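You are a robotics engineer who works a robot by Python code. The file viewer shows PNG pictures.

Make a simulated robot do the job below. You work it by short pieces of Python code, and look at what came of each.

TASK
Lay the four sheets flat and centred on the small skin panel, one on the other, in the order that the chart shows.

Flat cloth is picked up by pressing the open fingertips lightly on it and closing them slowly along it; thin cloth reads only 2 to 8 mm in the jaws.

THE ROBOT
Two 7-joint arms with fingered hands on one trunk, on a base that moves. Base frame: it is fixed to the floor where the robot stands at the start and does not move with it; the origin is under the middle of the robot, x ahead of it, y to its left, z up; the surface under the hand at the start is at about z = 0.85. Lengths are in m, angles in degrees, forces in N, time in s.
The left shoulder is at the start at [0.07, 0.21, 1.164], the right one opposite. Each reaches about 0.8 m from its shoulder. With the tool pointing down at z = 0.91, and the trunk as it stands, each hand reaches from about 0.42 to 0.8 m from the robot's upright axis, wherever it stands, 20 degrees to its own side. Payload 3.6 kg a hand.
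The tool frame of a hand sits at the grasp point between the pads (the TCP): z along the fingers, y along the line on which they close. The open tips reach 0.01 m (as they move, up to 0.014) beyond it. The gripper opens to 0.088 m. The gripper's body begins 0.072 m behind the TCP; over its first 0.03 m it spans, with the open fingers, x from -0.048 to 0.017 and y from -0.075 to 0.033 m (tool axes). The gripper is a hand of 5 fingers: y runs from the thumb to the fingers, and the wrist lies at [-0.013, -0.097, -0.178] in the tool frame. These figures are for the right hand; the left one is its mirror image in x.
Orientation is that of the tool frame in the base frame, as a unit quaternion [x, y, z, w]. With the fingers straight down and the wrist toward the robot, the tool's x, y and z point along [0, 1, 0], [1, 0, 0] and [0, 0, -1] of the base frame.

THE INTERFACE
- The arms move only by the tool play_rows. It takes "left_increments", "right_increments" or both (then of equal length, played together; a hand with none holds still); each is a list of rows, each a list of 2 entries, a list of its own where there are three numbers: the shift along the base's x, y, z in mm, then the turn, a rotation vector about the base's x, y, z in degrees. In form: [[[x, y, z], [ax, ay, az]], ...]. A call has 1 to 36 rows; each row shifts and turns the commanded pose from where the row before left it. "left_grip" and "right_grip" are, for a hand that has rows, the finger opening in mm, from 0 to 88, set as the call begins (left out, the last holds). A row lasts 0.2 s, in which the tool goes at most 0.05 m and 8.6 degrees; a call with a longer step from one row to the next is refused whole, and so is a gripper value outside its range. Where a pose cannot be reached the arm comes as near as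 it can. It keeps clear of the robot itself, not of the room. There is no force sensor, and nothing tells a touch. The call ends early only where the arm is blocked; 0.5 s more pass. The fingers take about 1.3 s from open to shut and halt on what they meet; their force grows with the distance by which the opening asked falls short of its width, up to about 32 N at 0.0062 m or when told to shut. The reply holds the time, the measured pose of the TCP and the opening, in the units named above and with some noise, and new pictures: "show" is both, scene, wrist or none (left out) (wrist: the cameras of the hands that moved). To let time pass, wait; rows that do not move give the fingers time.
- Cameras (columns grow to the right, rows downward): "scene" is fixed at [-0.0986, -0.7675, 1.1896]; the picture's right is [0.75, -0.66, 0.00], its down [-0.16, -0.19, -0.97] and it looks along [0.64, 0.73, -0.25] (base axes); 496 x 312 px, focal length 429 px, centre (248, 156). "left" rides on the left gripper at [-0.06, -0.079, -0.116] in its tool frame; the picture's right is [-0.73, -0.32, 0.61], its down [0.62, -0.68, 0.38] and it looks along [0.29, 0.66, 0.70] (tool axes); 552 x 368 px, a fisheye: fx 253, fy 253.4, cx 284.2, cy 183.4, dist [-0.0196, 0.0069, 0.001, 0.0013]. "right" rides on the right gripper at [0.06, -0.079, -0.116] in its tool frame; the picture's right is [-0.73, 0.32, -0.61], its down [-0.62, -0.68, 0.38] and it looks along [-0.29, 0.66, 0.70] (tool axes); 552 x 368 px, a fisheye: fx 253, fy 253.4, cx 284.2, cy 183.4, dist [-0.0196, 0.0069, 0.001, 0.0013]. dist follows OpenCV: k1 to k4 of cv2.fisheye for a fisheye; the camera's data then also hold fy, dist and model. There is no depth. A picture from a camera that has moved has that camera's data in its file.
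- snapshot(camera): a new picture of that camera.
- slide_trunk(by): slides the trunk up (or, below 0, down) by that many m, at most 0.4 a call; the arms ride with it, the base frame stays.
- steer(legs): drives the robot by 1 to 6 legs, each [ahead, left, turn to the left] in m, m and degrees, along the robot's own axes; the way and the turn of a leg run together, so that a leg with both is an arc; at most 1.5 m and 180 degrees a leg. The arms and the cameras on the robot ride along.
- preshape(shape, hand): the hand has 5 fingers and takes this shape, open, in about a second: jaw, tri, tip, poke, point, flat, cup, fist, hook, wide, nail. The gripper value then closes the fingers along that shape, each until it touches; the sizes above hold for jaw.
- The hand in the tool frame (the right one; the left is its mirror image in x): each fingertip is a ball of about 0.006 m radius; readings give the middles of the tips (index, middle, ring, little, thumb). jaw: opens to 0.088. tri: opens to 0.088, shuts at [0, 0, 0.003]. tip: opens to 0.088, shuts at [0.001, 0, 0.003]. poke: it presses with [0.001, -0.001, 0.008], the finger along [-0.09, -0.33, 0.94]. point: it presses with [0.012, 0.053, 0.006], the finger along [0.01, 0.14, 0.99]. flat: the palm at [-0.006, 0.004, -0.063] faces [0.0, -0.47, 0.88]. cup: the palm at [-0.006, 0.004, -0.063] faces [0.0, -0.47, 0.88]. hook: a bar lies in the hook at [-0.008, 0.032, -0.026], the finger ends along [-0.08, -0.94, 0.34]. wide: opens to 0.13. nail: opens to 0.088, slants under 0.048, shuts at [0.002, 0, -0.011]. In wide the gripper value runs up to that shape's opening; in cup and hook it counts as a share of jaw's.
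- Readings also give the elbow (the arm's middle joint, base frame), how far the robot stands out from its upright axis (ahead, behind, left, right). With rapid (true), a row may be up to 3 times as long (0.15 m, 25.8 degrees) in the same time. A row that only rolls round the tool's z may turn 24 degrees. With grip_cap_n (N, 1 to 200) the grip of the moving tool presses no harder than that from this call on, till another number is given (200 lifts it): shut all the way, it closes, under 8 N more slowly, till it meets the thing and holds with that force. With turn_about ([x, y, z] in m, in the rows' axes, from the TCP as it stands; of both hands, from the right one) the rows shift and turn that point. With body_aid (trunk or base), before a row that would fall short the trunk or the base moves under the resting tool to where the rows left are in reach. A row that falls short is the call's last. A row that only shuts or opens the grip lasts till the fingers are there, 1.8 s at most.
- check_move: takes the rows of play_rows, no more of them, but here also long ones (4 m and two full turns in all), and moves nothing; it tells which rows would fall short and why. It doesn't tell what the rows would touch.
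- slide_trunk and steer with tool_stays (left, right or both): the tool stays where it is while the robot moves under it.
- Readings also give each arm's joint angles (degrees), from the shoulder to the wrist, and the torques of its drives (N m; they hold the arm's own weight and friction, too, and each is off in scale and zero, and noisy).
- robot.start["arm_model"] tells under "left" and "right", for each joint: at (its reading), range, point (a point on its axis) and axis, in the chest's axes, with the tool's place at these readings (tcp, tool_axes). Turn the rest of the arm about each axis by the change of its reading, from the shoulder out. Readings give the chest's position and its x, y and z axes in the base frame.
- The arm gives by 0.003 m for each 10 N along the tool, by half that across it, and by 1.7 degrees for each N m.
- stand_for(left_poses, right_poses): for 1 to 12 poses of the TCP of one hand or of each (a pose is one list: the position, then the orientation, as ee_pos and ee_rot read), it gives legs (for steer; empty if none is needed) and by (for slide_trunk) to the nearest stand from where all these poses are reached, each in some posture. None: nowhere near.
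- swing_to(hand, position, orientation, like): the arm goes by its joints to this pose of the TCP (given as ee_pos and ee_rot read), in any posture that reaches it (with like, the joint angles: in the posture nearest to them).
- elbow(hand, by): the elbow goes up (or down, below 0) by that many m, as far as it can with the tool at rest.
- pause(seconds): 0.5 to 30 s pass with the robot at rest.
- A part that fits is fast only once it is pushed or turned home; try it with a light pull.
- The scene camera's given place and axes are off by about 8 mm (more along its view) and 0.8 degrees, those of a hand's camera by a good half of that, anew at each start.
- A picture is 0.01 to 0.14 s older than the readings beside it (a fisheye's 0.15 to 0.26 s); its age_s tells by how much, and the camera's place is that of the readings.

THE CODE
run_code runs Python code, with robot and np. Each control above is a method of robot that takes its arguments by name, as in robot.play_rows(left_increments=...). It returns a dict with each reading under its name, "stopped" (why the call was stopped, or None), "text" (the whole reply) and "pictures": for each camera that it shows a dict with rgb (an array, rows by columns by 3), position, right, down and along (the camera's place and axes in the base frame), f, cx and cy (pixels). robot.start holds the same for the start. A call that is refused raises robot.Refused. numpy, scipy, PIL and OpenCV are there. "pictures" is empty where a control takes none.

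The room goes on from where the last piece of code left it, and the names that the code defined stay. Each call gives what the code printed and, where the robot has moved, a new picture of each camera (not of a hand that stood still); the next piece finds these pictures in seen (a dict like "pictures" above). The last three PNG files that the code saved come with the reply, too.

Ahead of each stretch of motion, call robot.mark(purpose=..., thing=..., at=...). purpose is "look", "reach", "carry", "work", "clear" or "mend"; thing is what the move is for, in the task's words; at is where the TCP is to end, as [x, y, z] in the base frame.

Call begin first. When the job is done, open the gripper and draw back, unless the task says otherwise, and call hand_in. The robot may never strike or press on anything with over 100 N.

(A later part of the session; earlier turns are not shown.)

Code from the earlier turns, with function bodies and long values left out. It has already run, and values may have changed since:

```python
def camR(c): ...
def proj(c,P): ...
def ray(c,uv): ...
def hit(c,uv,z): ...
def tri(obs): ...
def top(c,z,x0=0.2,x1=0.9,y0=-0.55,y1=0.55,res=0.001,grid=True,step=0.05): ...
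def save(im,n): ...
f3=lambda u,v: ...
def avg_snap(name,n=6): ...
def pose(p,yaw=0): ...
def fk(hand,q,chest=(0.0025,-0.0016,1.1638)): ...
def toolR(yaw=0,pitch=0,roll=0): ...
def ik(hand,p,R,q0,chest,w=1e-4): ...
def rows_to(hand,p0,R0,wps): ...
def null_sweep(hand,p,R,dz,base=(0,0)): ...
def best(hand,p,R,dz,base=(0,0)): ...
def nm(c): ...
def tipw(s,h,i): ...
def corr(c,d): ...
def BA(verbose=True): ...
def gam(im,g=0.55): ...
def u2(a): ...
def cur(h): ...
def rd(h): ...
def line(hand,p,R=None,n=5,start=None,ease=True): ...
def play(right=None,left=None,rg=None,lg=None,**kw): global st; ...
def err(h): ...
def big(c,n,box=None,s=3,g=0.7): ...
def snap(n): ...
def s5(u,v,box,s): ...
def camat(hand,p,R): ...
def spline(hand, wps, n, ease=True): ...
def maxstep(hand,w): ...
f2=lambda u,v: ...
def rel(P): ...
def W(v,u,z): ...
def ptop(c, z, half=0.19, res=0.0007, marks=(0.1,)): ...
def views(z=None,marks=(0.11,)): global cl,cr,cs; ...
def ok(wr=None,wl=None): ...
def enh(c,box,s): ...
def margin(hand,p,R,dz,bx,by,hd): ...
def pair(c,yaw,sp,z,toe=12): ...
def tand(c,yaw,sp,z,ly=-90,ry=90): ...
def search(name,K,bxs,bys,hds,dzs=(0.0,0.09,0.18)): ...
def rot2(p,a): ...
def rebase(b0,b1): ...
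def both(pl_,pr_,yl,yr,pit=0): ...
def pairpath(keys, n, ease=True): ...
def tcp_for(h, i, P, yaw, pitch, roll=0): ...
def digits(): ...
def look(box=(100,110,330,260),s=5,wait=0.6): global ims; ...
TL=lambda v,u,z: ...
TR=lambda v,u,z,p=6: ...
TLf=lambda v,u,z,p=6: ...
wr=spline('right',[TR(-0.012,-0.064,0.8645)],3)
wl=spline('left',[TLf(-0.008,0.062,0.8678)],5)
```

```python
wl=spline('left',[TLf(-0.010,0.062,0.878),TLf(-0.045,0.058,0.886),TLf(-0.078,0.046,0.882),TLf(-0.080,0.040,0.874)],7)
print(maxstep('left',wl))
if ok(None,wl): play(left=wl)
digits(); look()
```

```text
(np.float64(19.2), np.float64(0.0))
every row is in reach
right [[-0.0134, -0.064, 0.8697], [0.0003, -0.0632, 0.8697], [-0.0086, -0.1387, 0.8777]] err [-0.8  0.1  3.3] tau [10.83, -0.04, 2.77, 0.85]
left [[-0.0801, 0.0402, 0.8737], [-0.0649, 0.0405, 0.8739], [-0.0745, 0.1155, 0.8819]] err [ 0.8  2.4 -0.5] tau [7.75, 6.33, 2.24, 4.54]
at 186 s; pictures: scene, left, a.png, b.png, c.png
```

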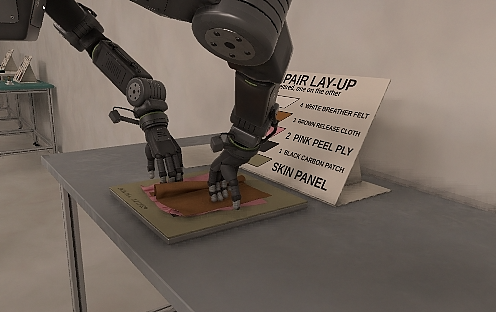

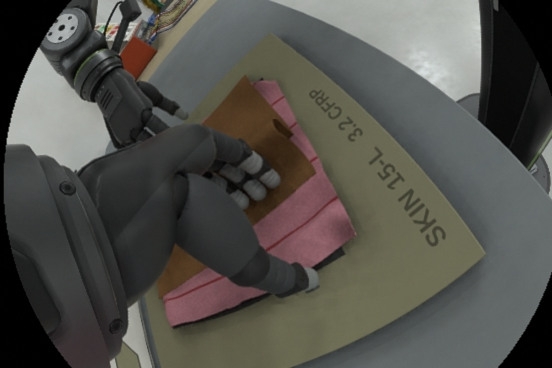

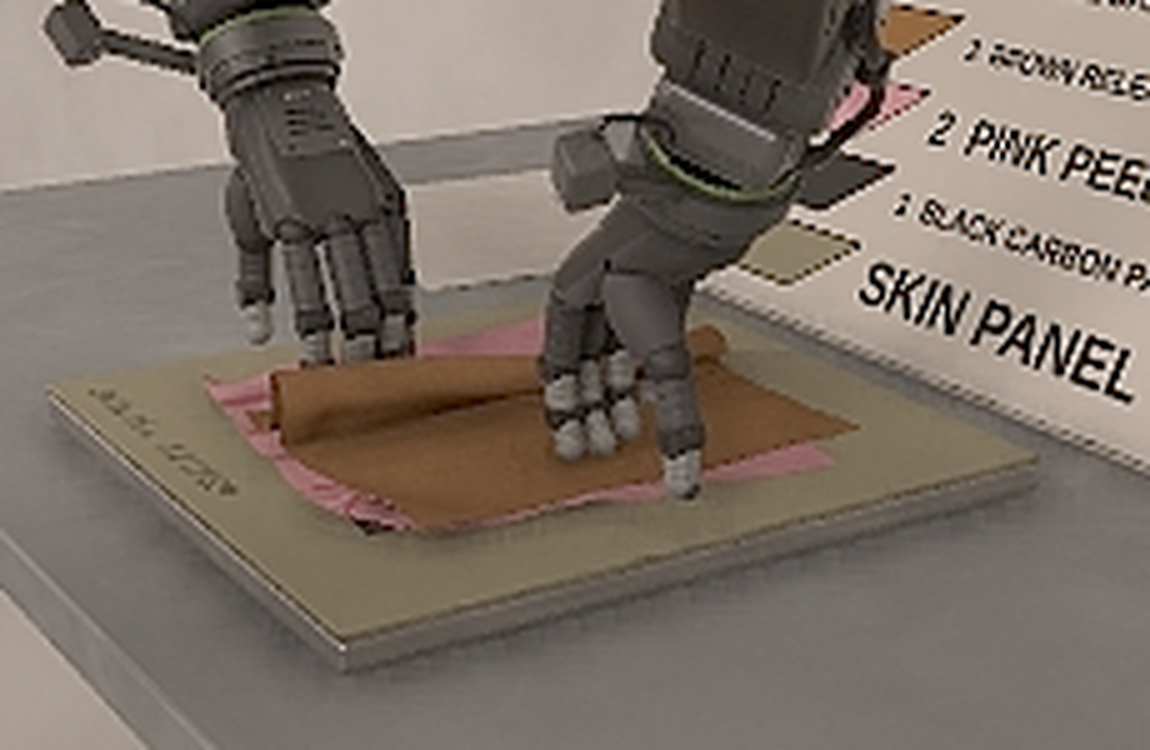

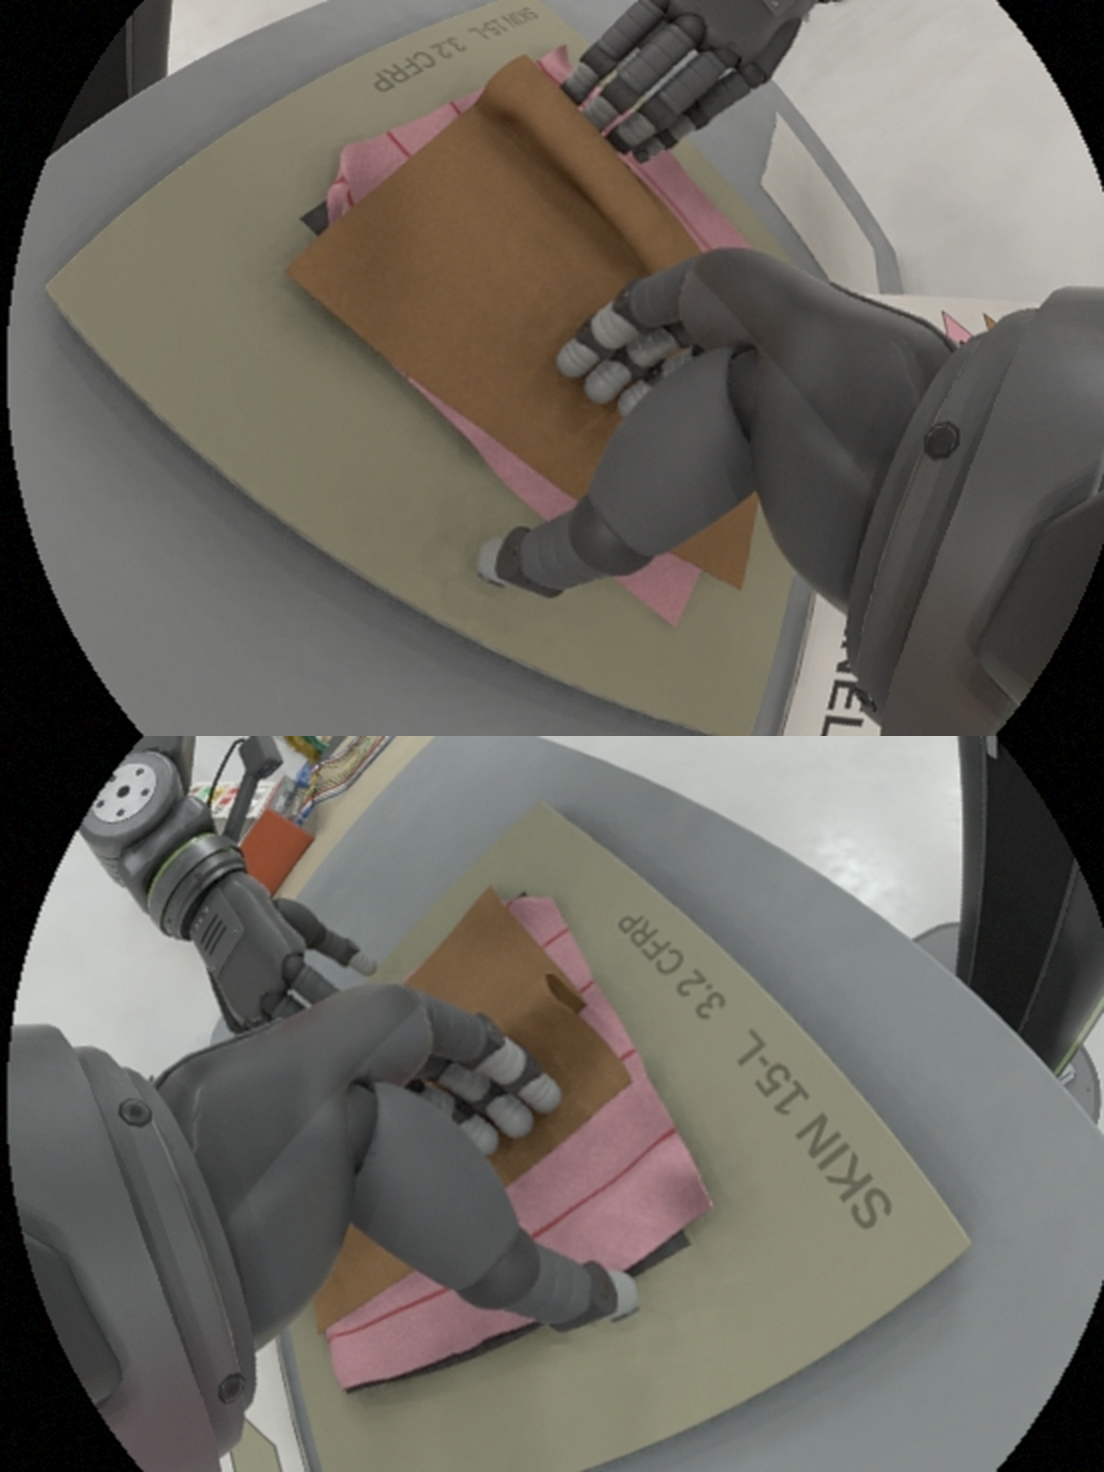

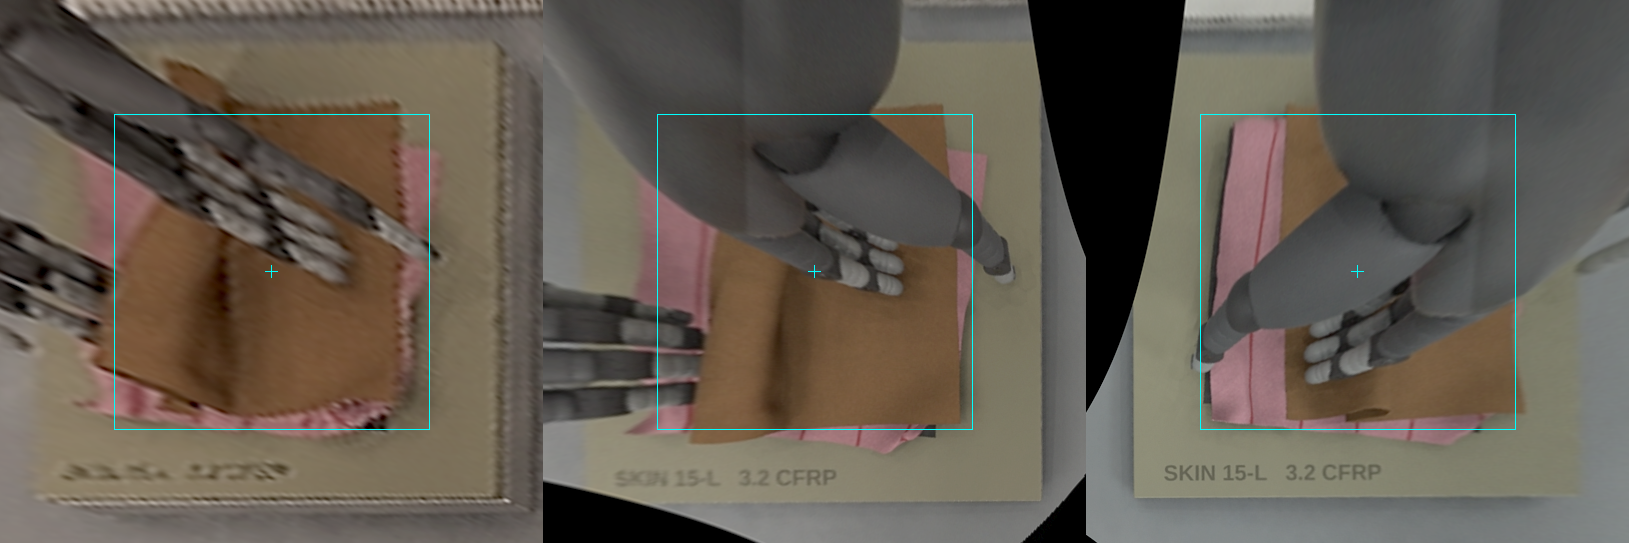

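```python
wl=spline('left',[TLf(-0.080,0.040,0.8678)],2)
play(left=wl); digits()
wl=spline('left',[TLf(-0.080,0.082,0.8678)],7)
play(left=wl); digits(); look()
```

```text
right [[-0.0134, -0.0641, 0.8696], [0.0003, -0.0634, 0.8696], [-0.0087, -0.1388, 0.8778]] err [-0.9 -0.   3.3] tau [10.54, -0.85, 2.76, 0.71]
left [[-0.0778, 0.0395, 0.8694], [-0.0626, 0.0398, 0.8696], [-0.0722, 0.1148, 0.8774]] err [3.  1.4 1.3] tau [7.28, 6.47, 1.82, 3.98]
right [[-0.0133, -0.0648, 0.8693], [0.0001, -0.0632, 0.8698], [-0.0088, -0.1386, 0.8778]] err [-1.   0.2  3.4] tau [11.08, -0.09, 2.38, 0.76]
left [[-0.0789, 0.0825, 0.8704], [-0.0639, 0.0827, 0.8694], [-0.0735, 0.1579, 0.8782]] err [1.9 2.6 2.2] tau [7.12, 9.6, 1.46, 3.04]
at 189 s; pictures: scene, left, a.png, b.png, c.png
```

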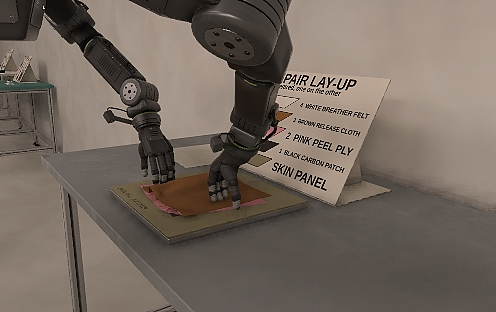

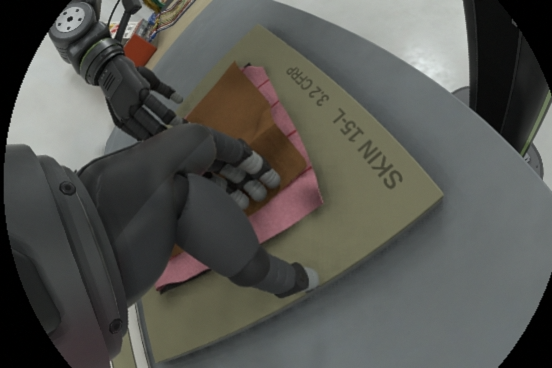

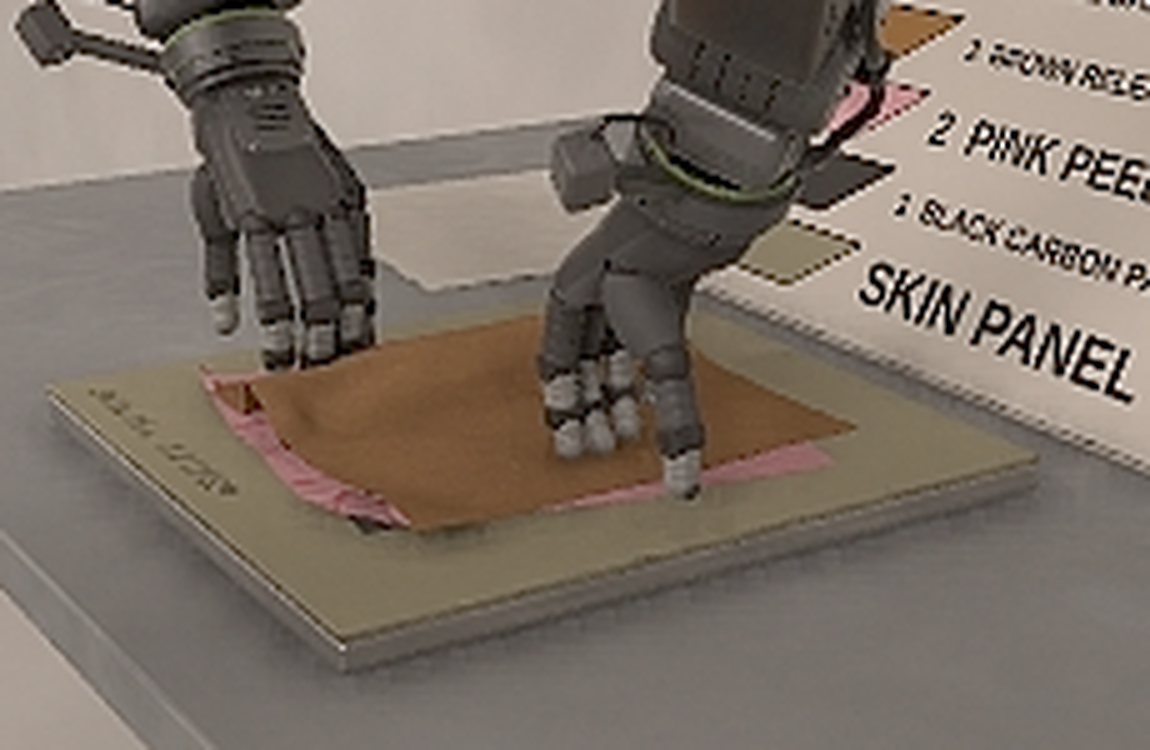

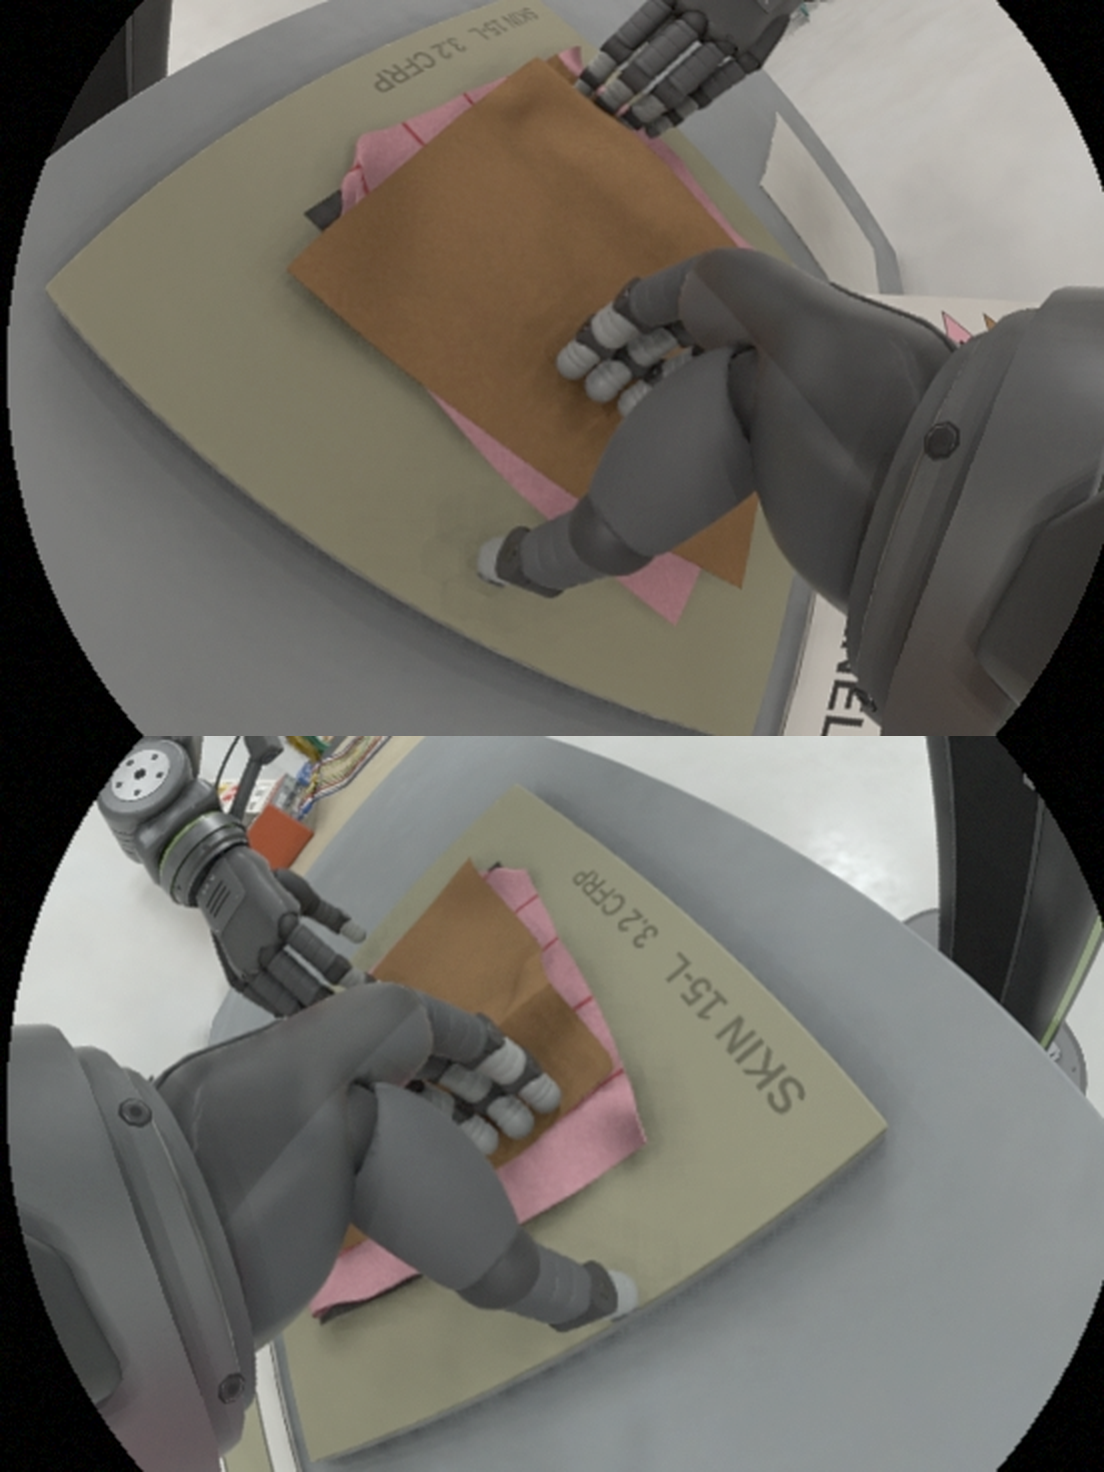

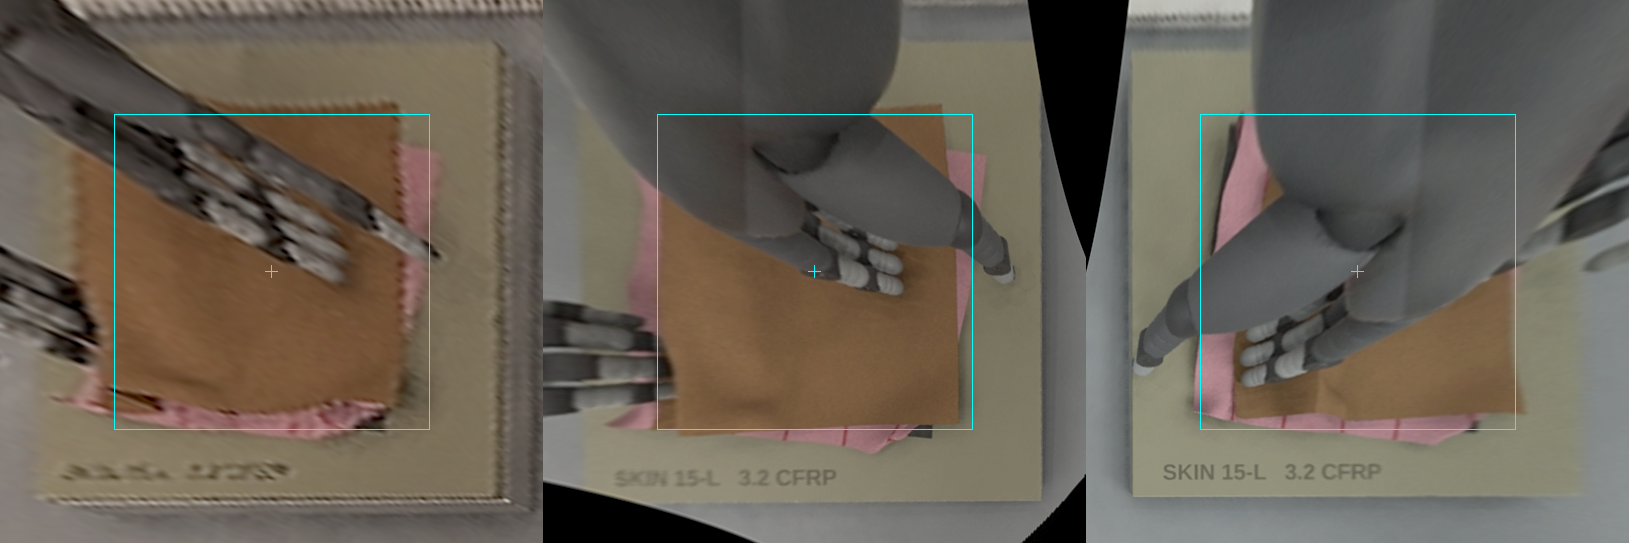

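```python
wl=spline('left',[TLf(-0.080,0.105,0.8686)],5)
play(left=wl); digits(); look()
```

```text
right [[-0.0142, -0.0633, 0.868], [0.0001, -0.063, 0.8695], [-0.0087, -0.1384, 0.8777]] err [-0.9  0.4  3.2] tau [10.94, 0.35, 2.8, 0.81]
left [[-0.0804, 0.1049, 0.8688], [-0.0663, 0.106, 0.8695], [-0.0747, 0.1802, 0.877]] err [0.5 2.1 0. ] tau [7.2, 8.81, 1.96, 4.29]
at 191 s; pictures: scene, left, a.png, b.png, c.png
```

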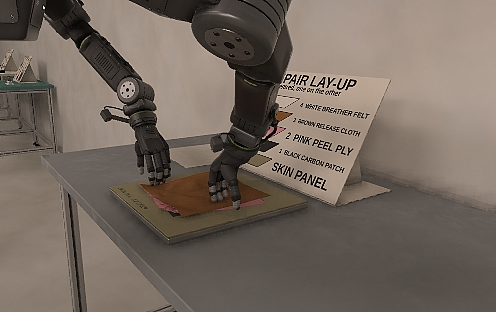

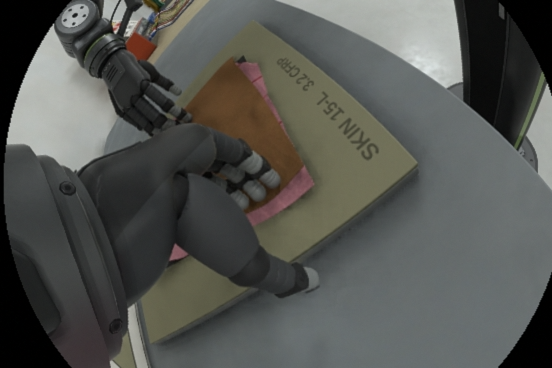

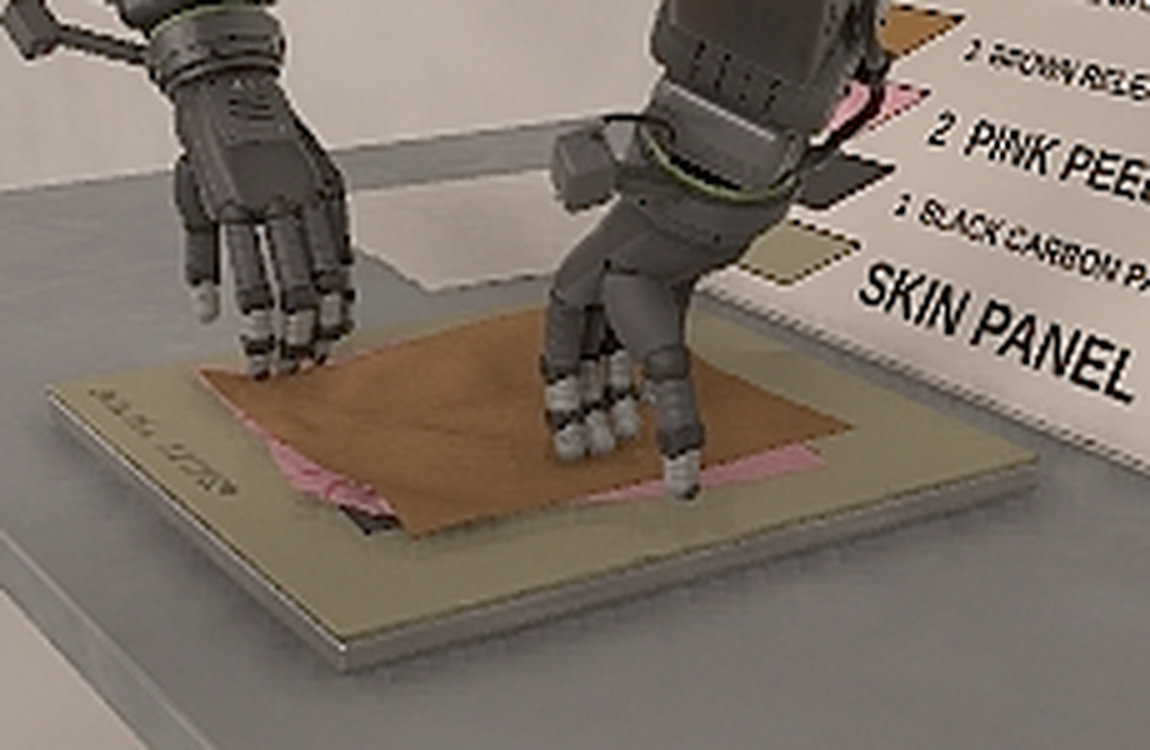

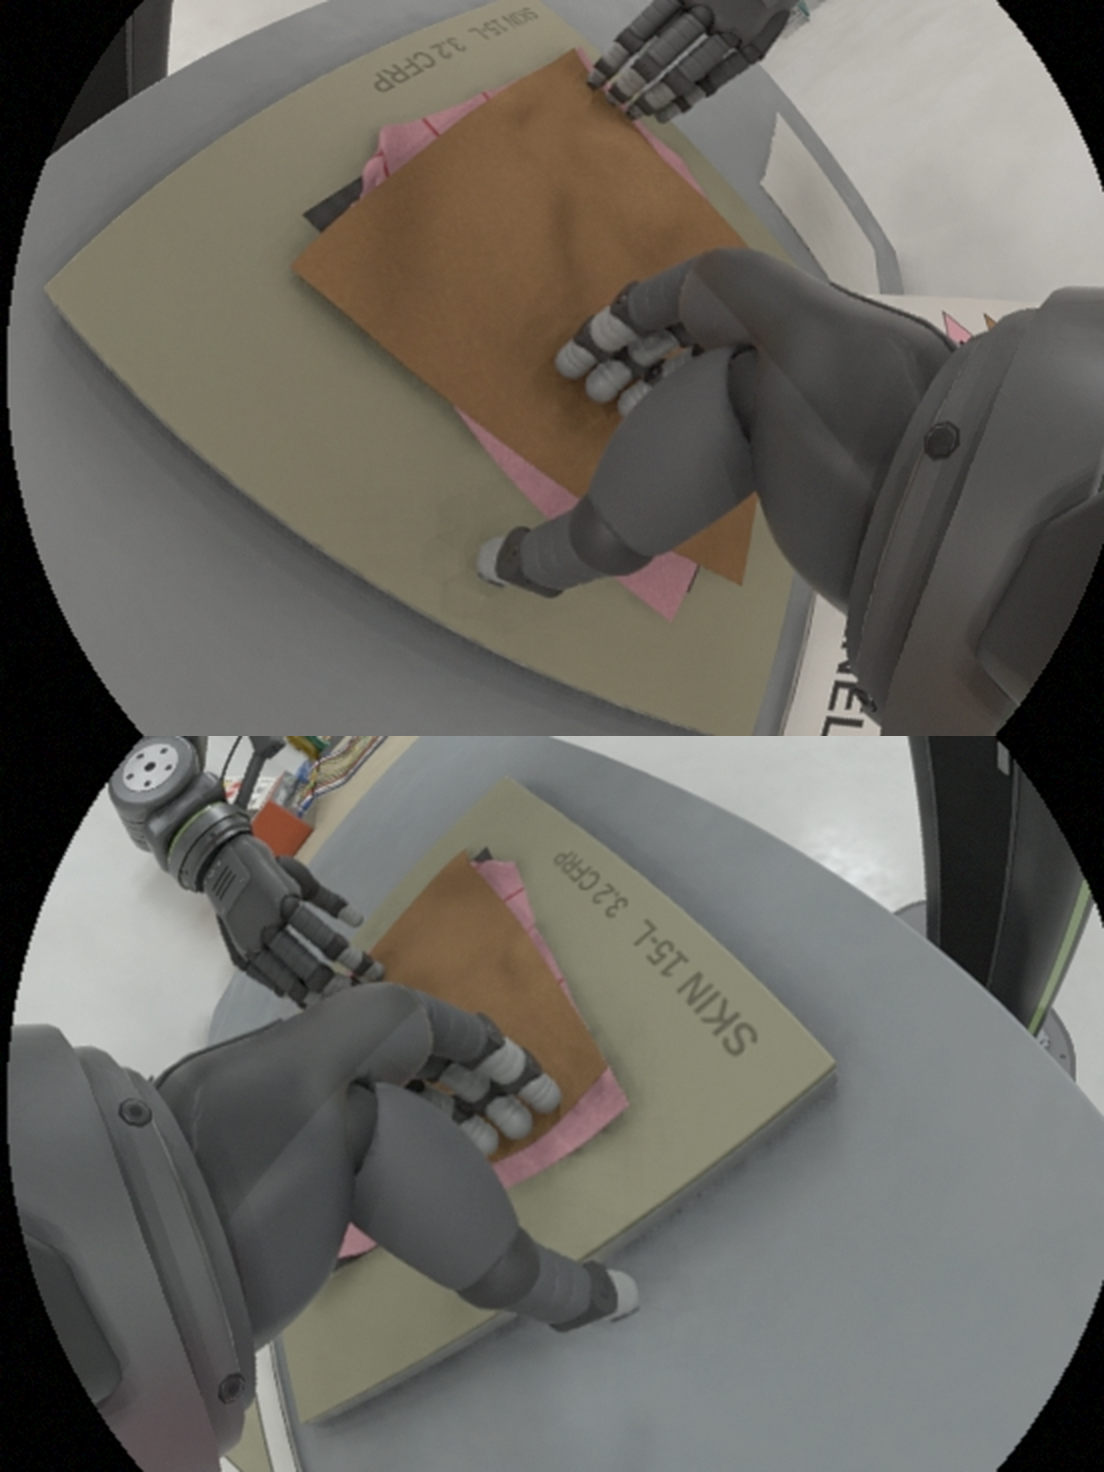

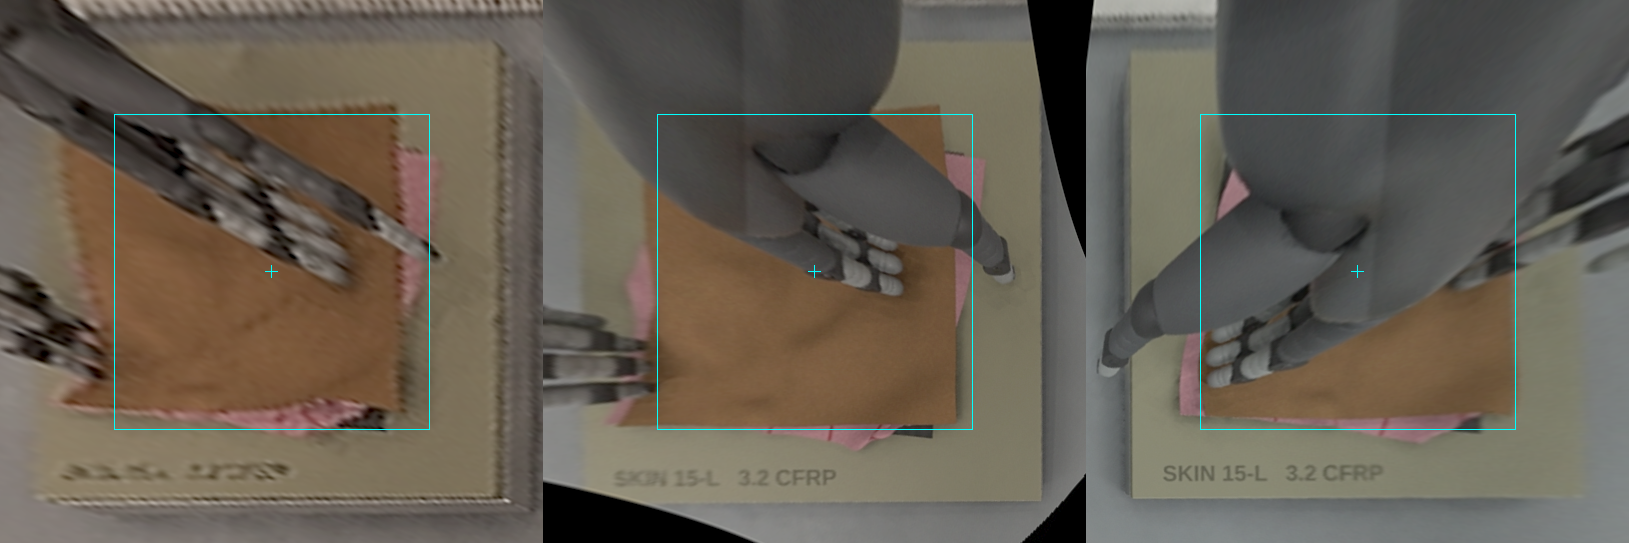

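```python
wl=spline('left',[TLf(-0.080,0.104,0.882),TLf(-0.05,0.098,0.903),TLf(0.02,0.083,0.910),TLf(0.055,0.075,0.903)],9)
print(maxstep('left',wl))
if ok(None,wl): play(left=wl)
digits(); look(wait=1.0)
```

```text
(np.float64(24.0), np.float64(0.0))
every row is in reach
right [[-0.0141, -0.0632, 0.8682], [0.0002, -0.0629, 0.8696], [-0.0086, -0.1384, 0.8777]] err [-0.8  0.4  3.3] tau [10.45, -0.03, 2.78, 0.64]
left [[0.0552, 0.0755, 0.9034], [0.0703, 0.0758, 0.9038], [0.0608, 0.1508, 0.9116]] err [1.1 2.6 0.2] tau [12.72, 5.64, 3.19, 3.19]
at 194 s; pictures: scene, left, a.png, b.png, c.png
```

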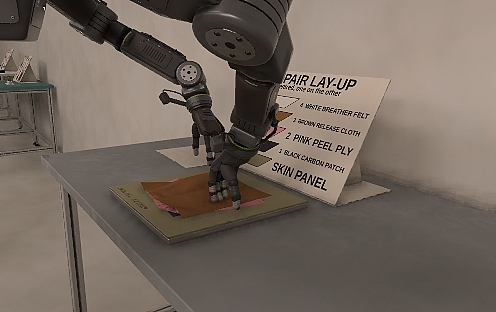

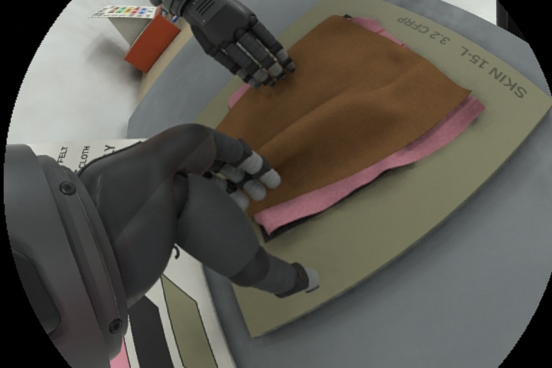

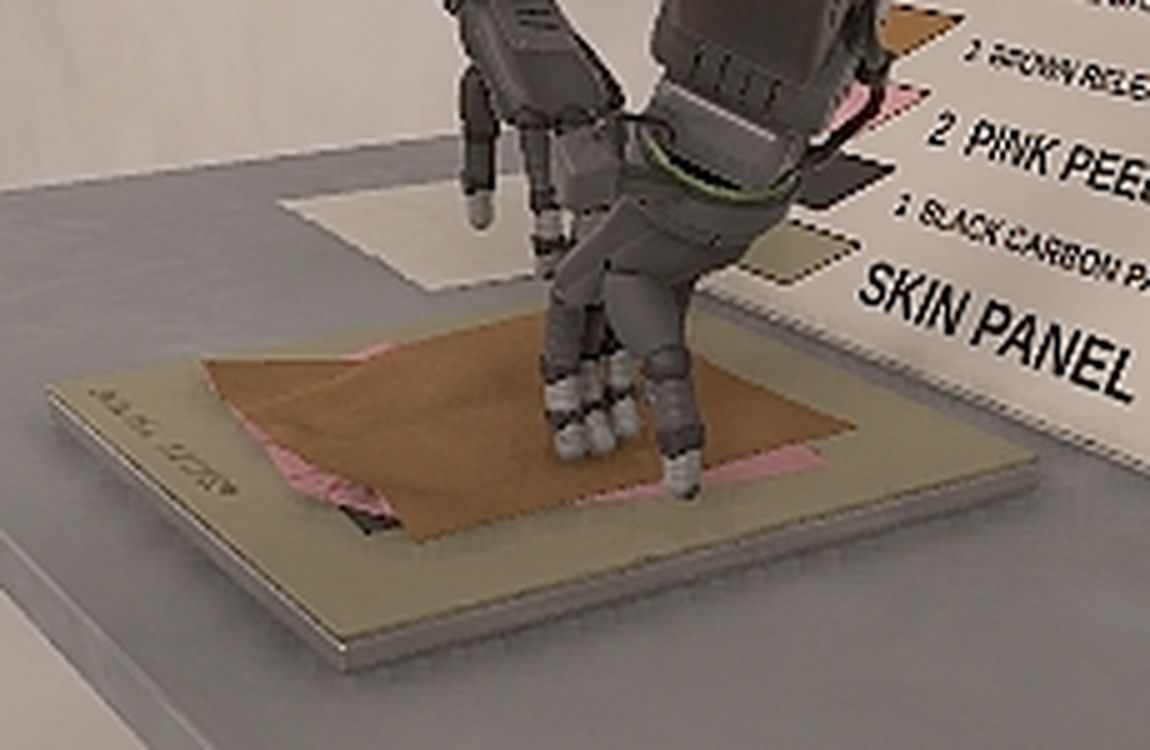

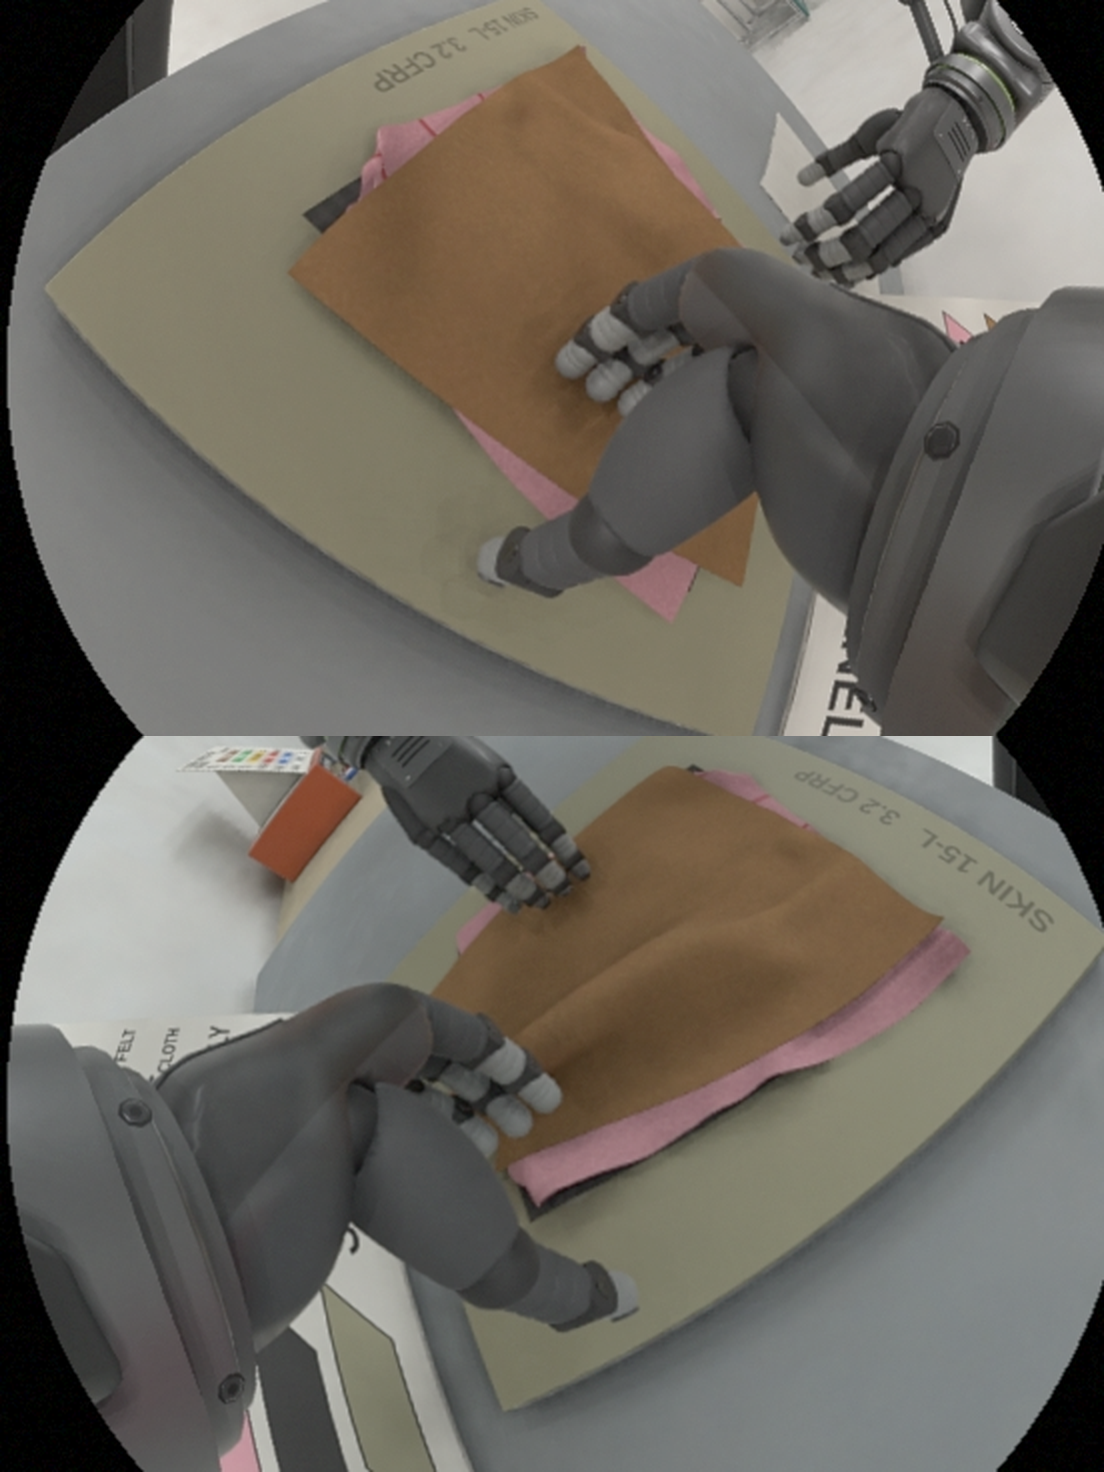

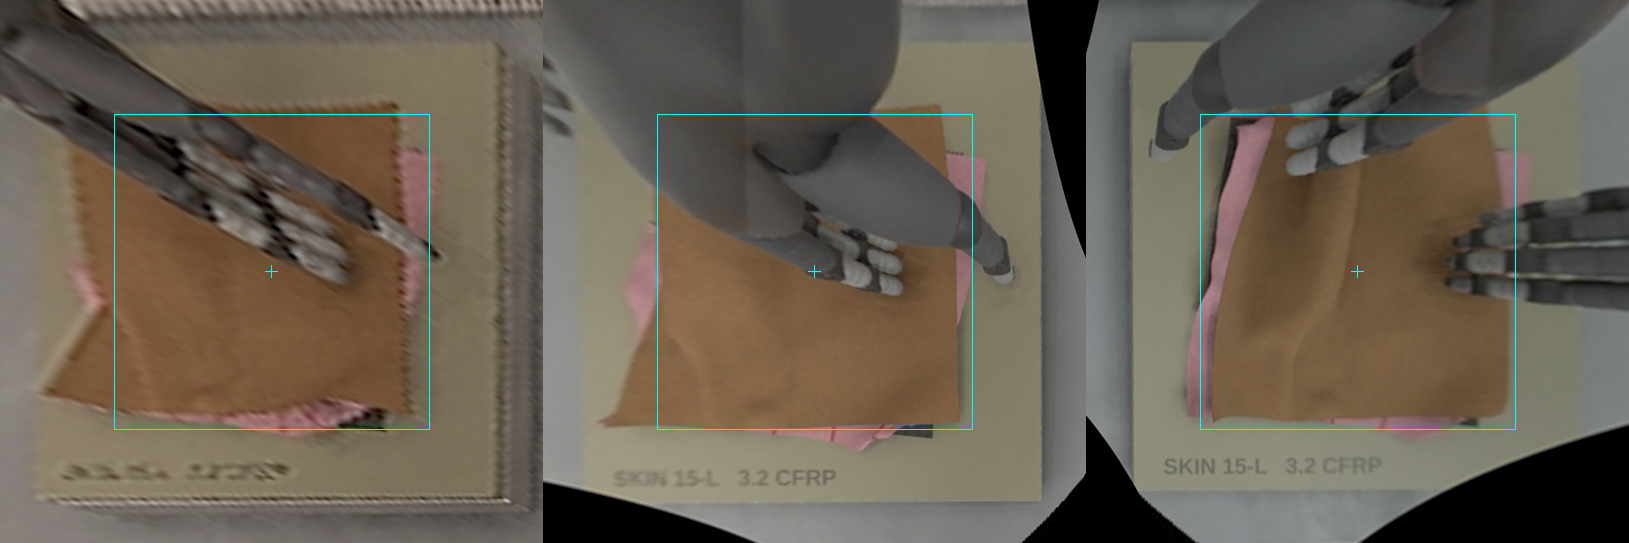

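```python
wl=spline('left',[TLf(0.063,0.062,0.889),TLf(0.064,0.058,0.877),TLf(0.064,0.058,0.865)],8)
wr=spline('right',[TR(-0.011,-0.064,0.879),TR(0.025,-0.066,0.887),TR(0.057,-0.066,0.880),TR(0.059,-0.066,0.8678)],8)
print(maxstep('left',wl),maxstep('right',wr))
if ok(wr,wl): play(right=wr,left=wl)
digits()
wr=spline('right',[TR(0.058,-0.086,0.8678)],4)
play(right=wr); digits(); look()
```

```text
(np.float64(7.7), np.float64(0.0)) (np.float64(19.0), np.float64(0.0))
every row is in reach
right [[0.0607, -0.0661, 0.867], [0.074, -0.0657, 0.8684], [0.0651, -0.1411, 0.8771]] err [ 0.7 -0.1 -0.9] tau [13.9, -1.61, 4.29, 0.9]
left [[0.0636, 0.0589, 0.8685], [0.078, 0.0588, 0.8681], [0.069, 0.133, 0.8757]] err [0.2 1.9 2.5] tau [9.63, 4.52, 1.94, 2.2]
right [[0.0561, -0.0854, 0.8679], [0.0702, -0.0852, 0.8678], [0.0606, -0.1603, 0.878]] err [-1.7  0.8  0.1] tau [13.46, -0.21, 3.53, 1.28]
left [[0.0659, 0.0547, 0.8679], [0.0795, 0.0555, 0.8675], [0.0704, 0.1309, 0.875]] err [ 1.4 -0.4  2. ] tau [10.07, 5.92, 1.35, 2.28]
at 197 s; pictures: scene, right, left, a.png, b.png, c.png
```

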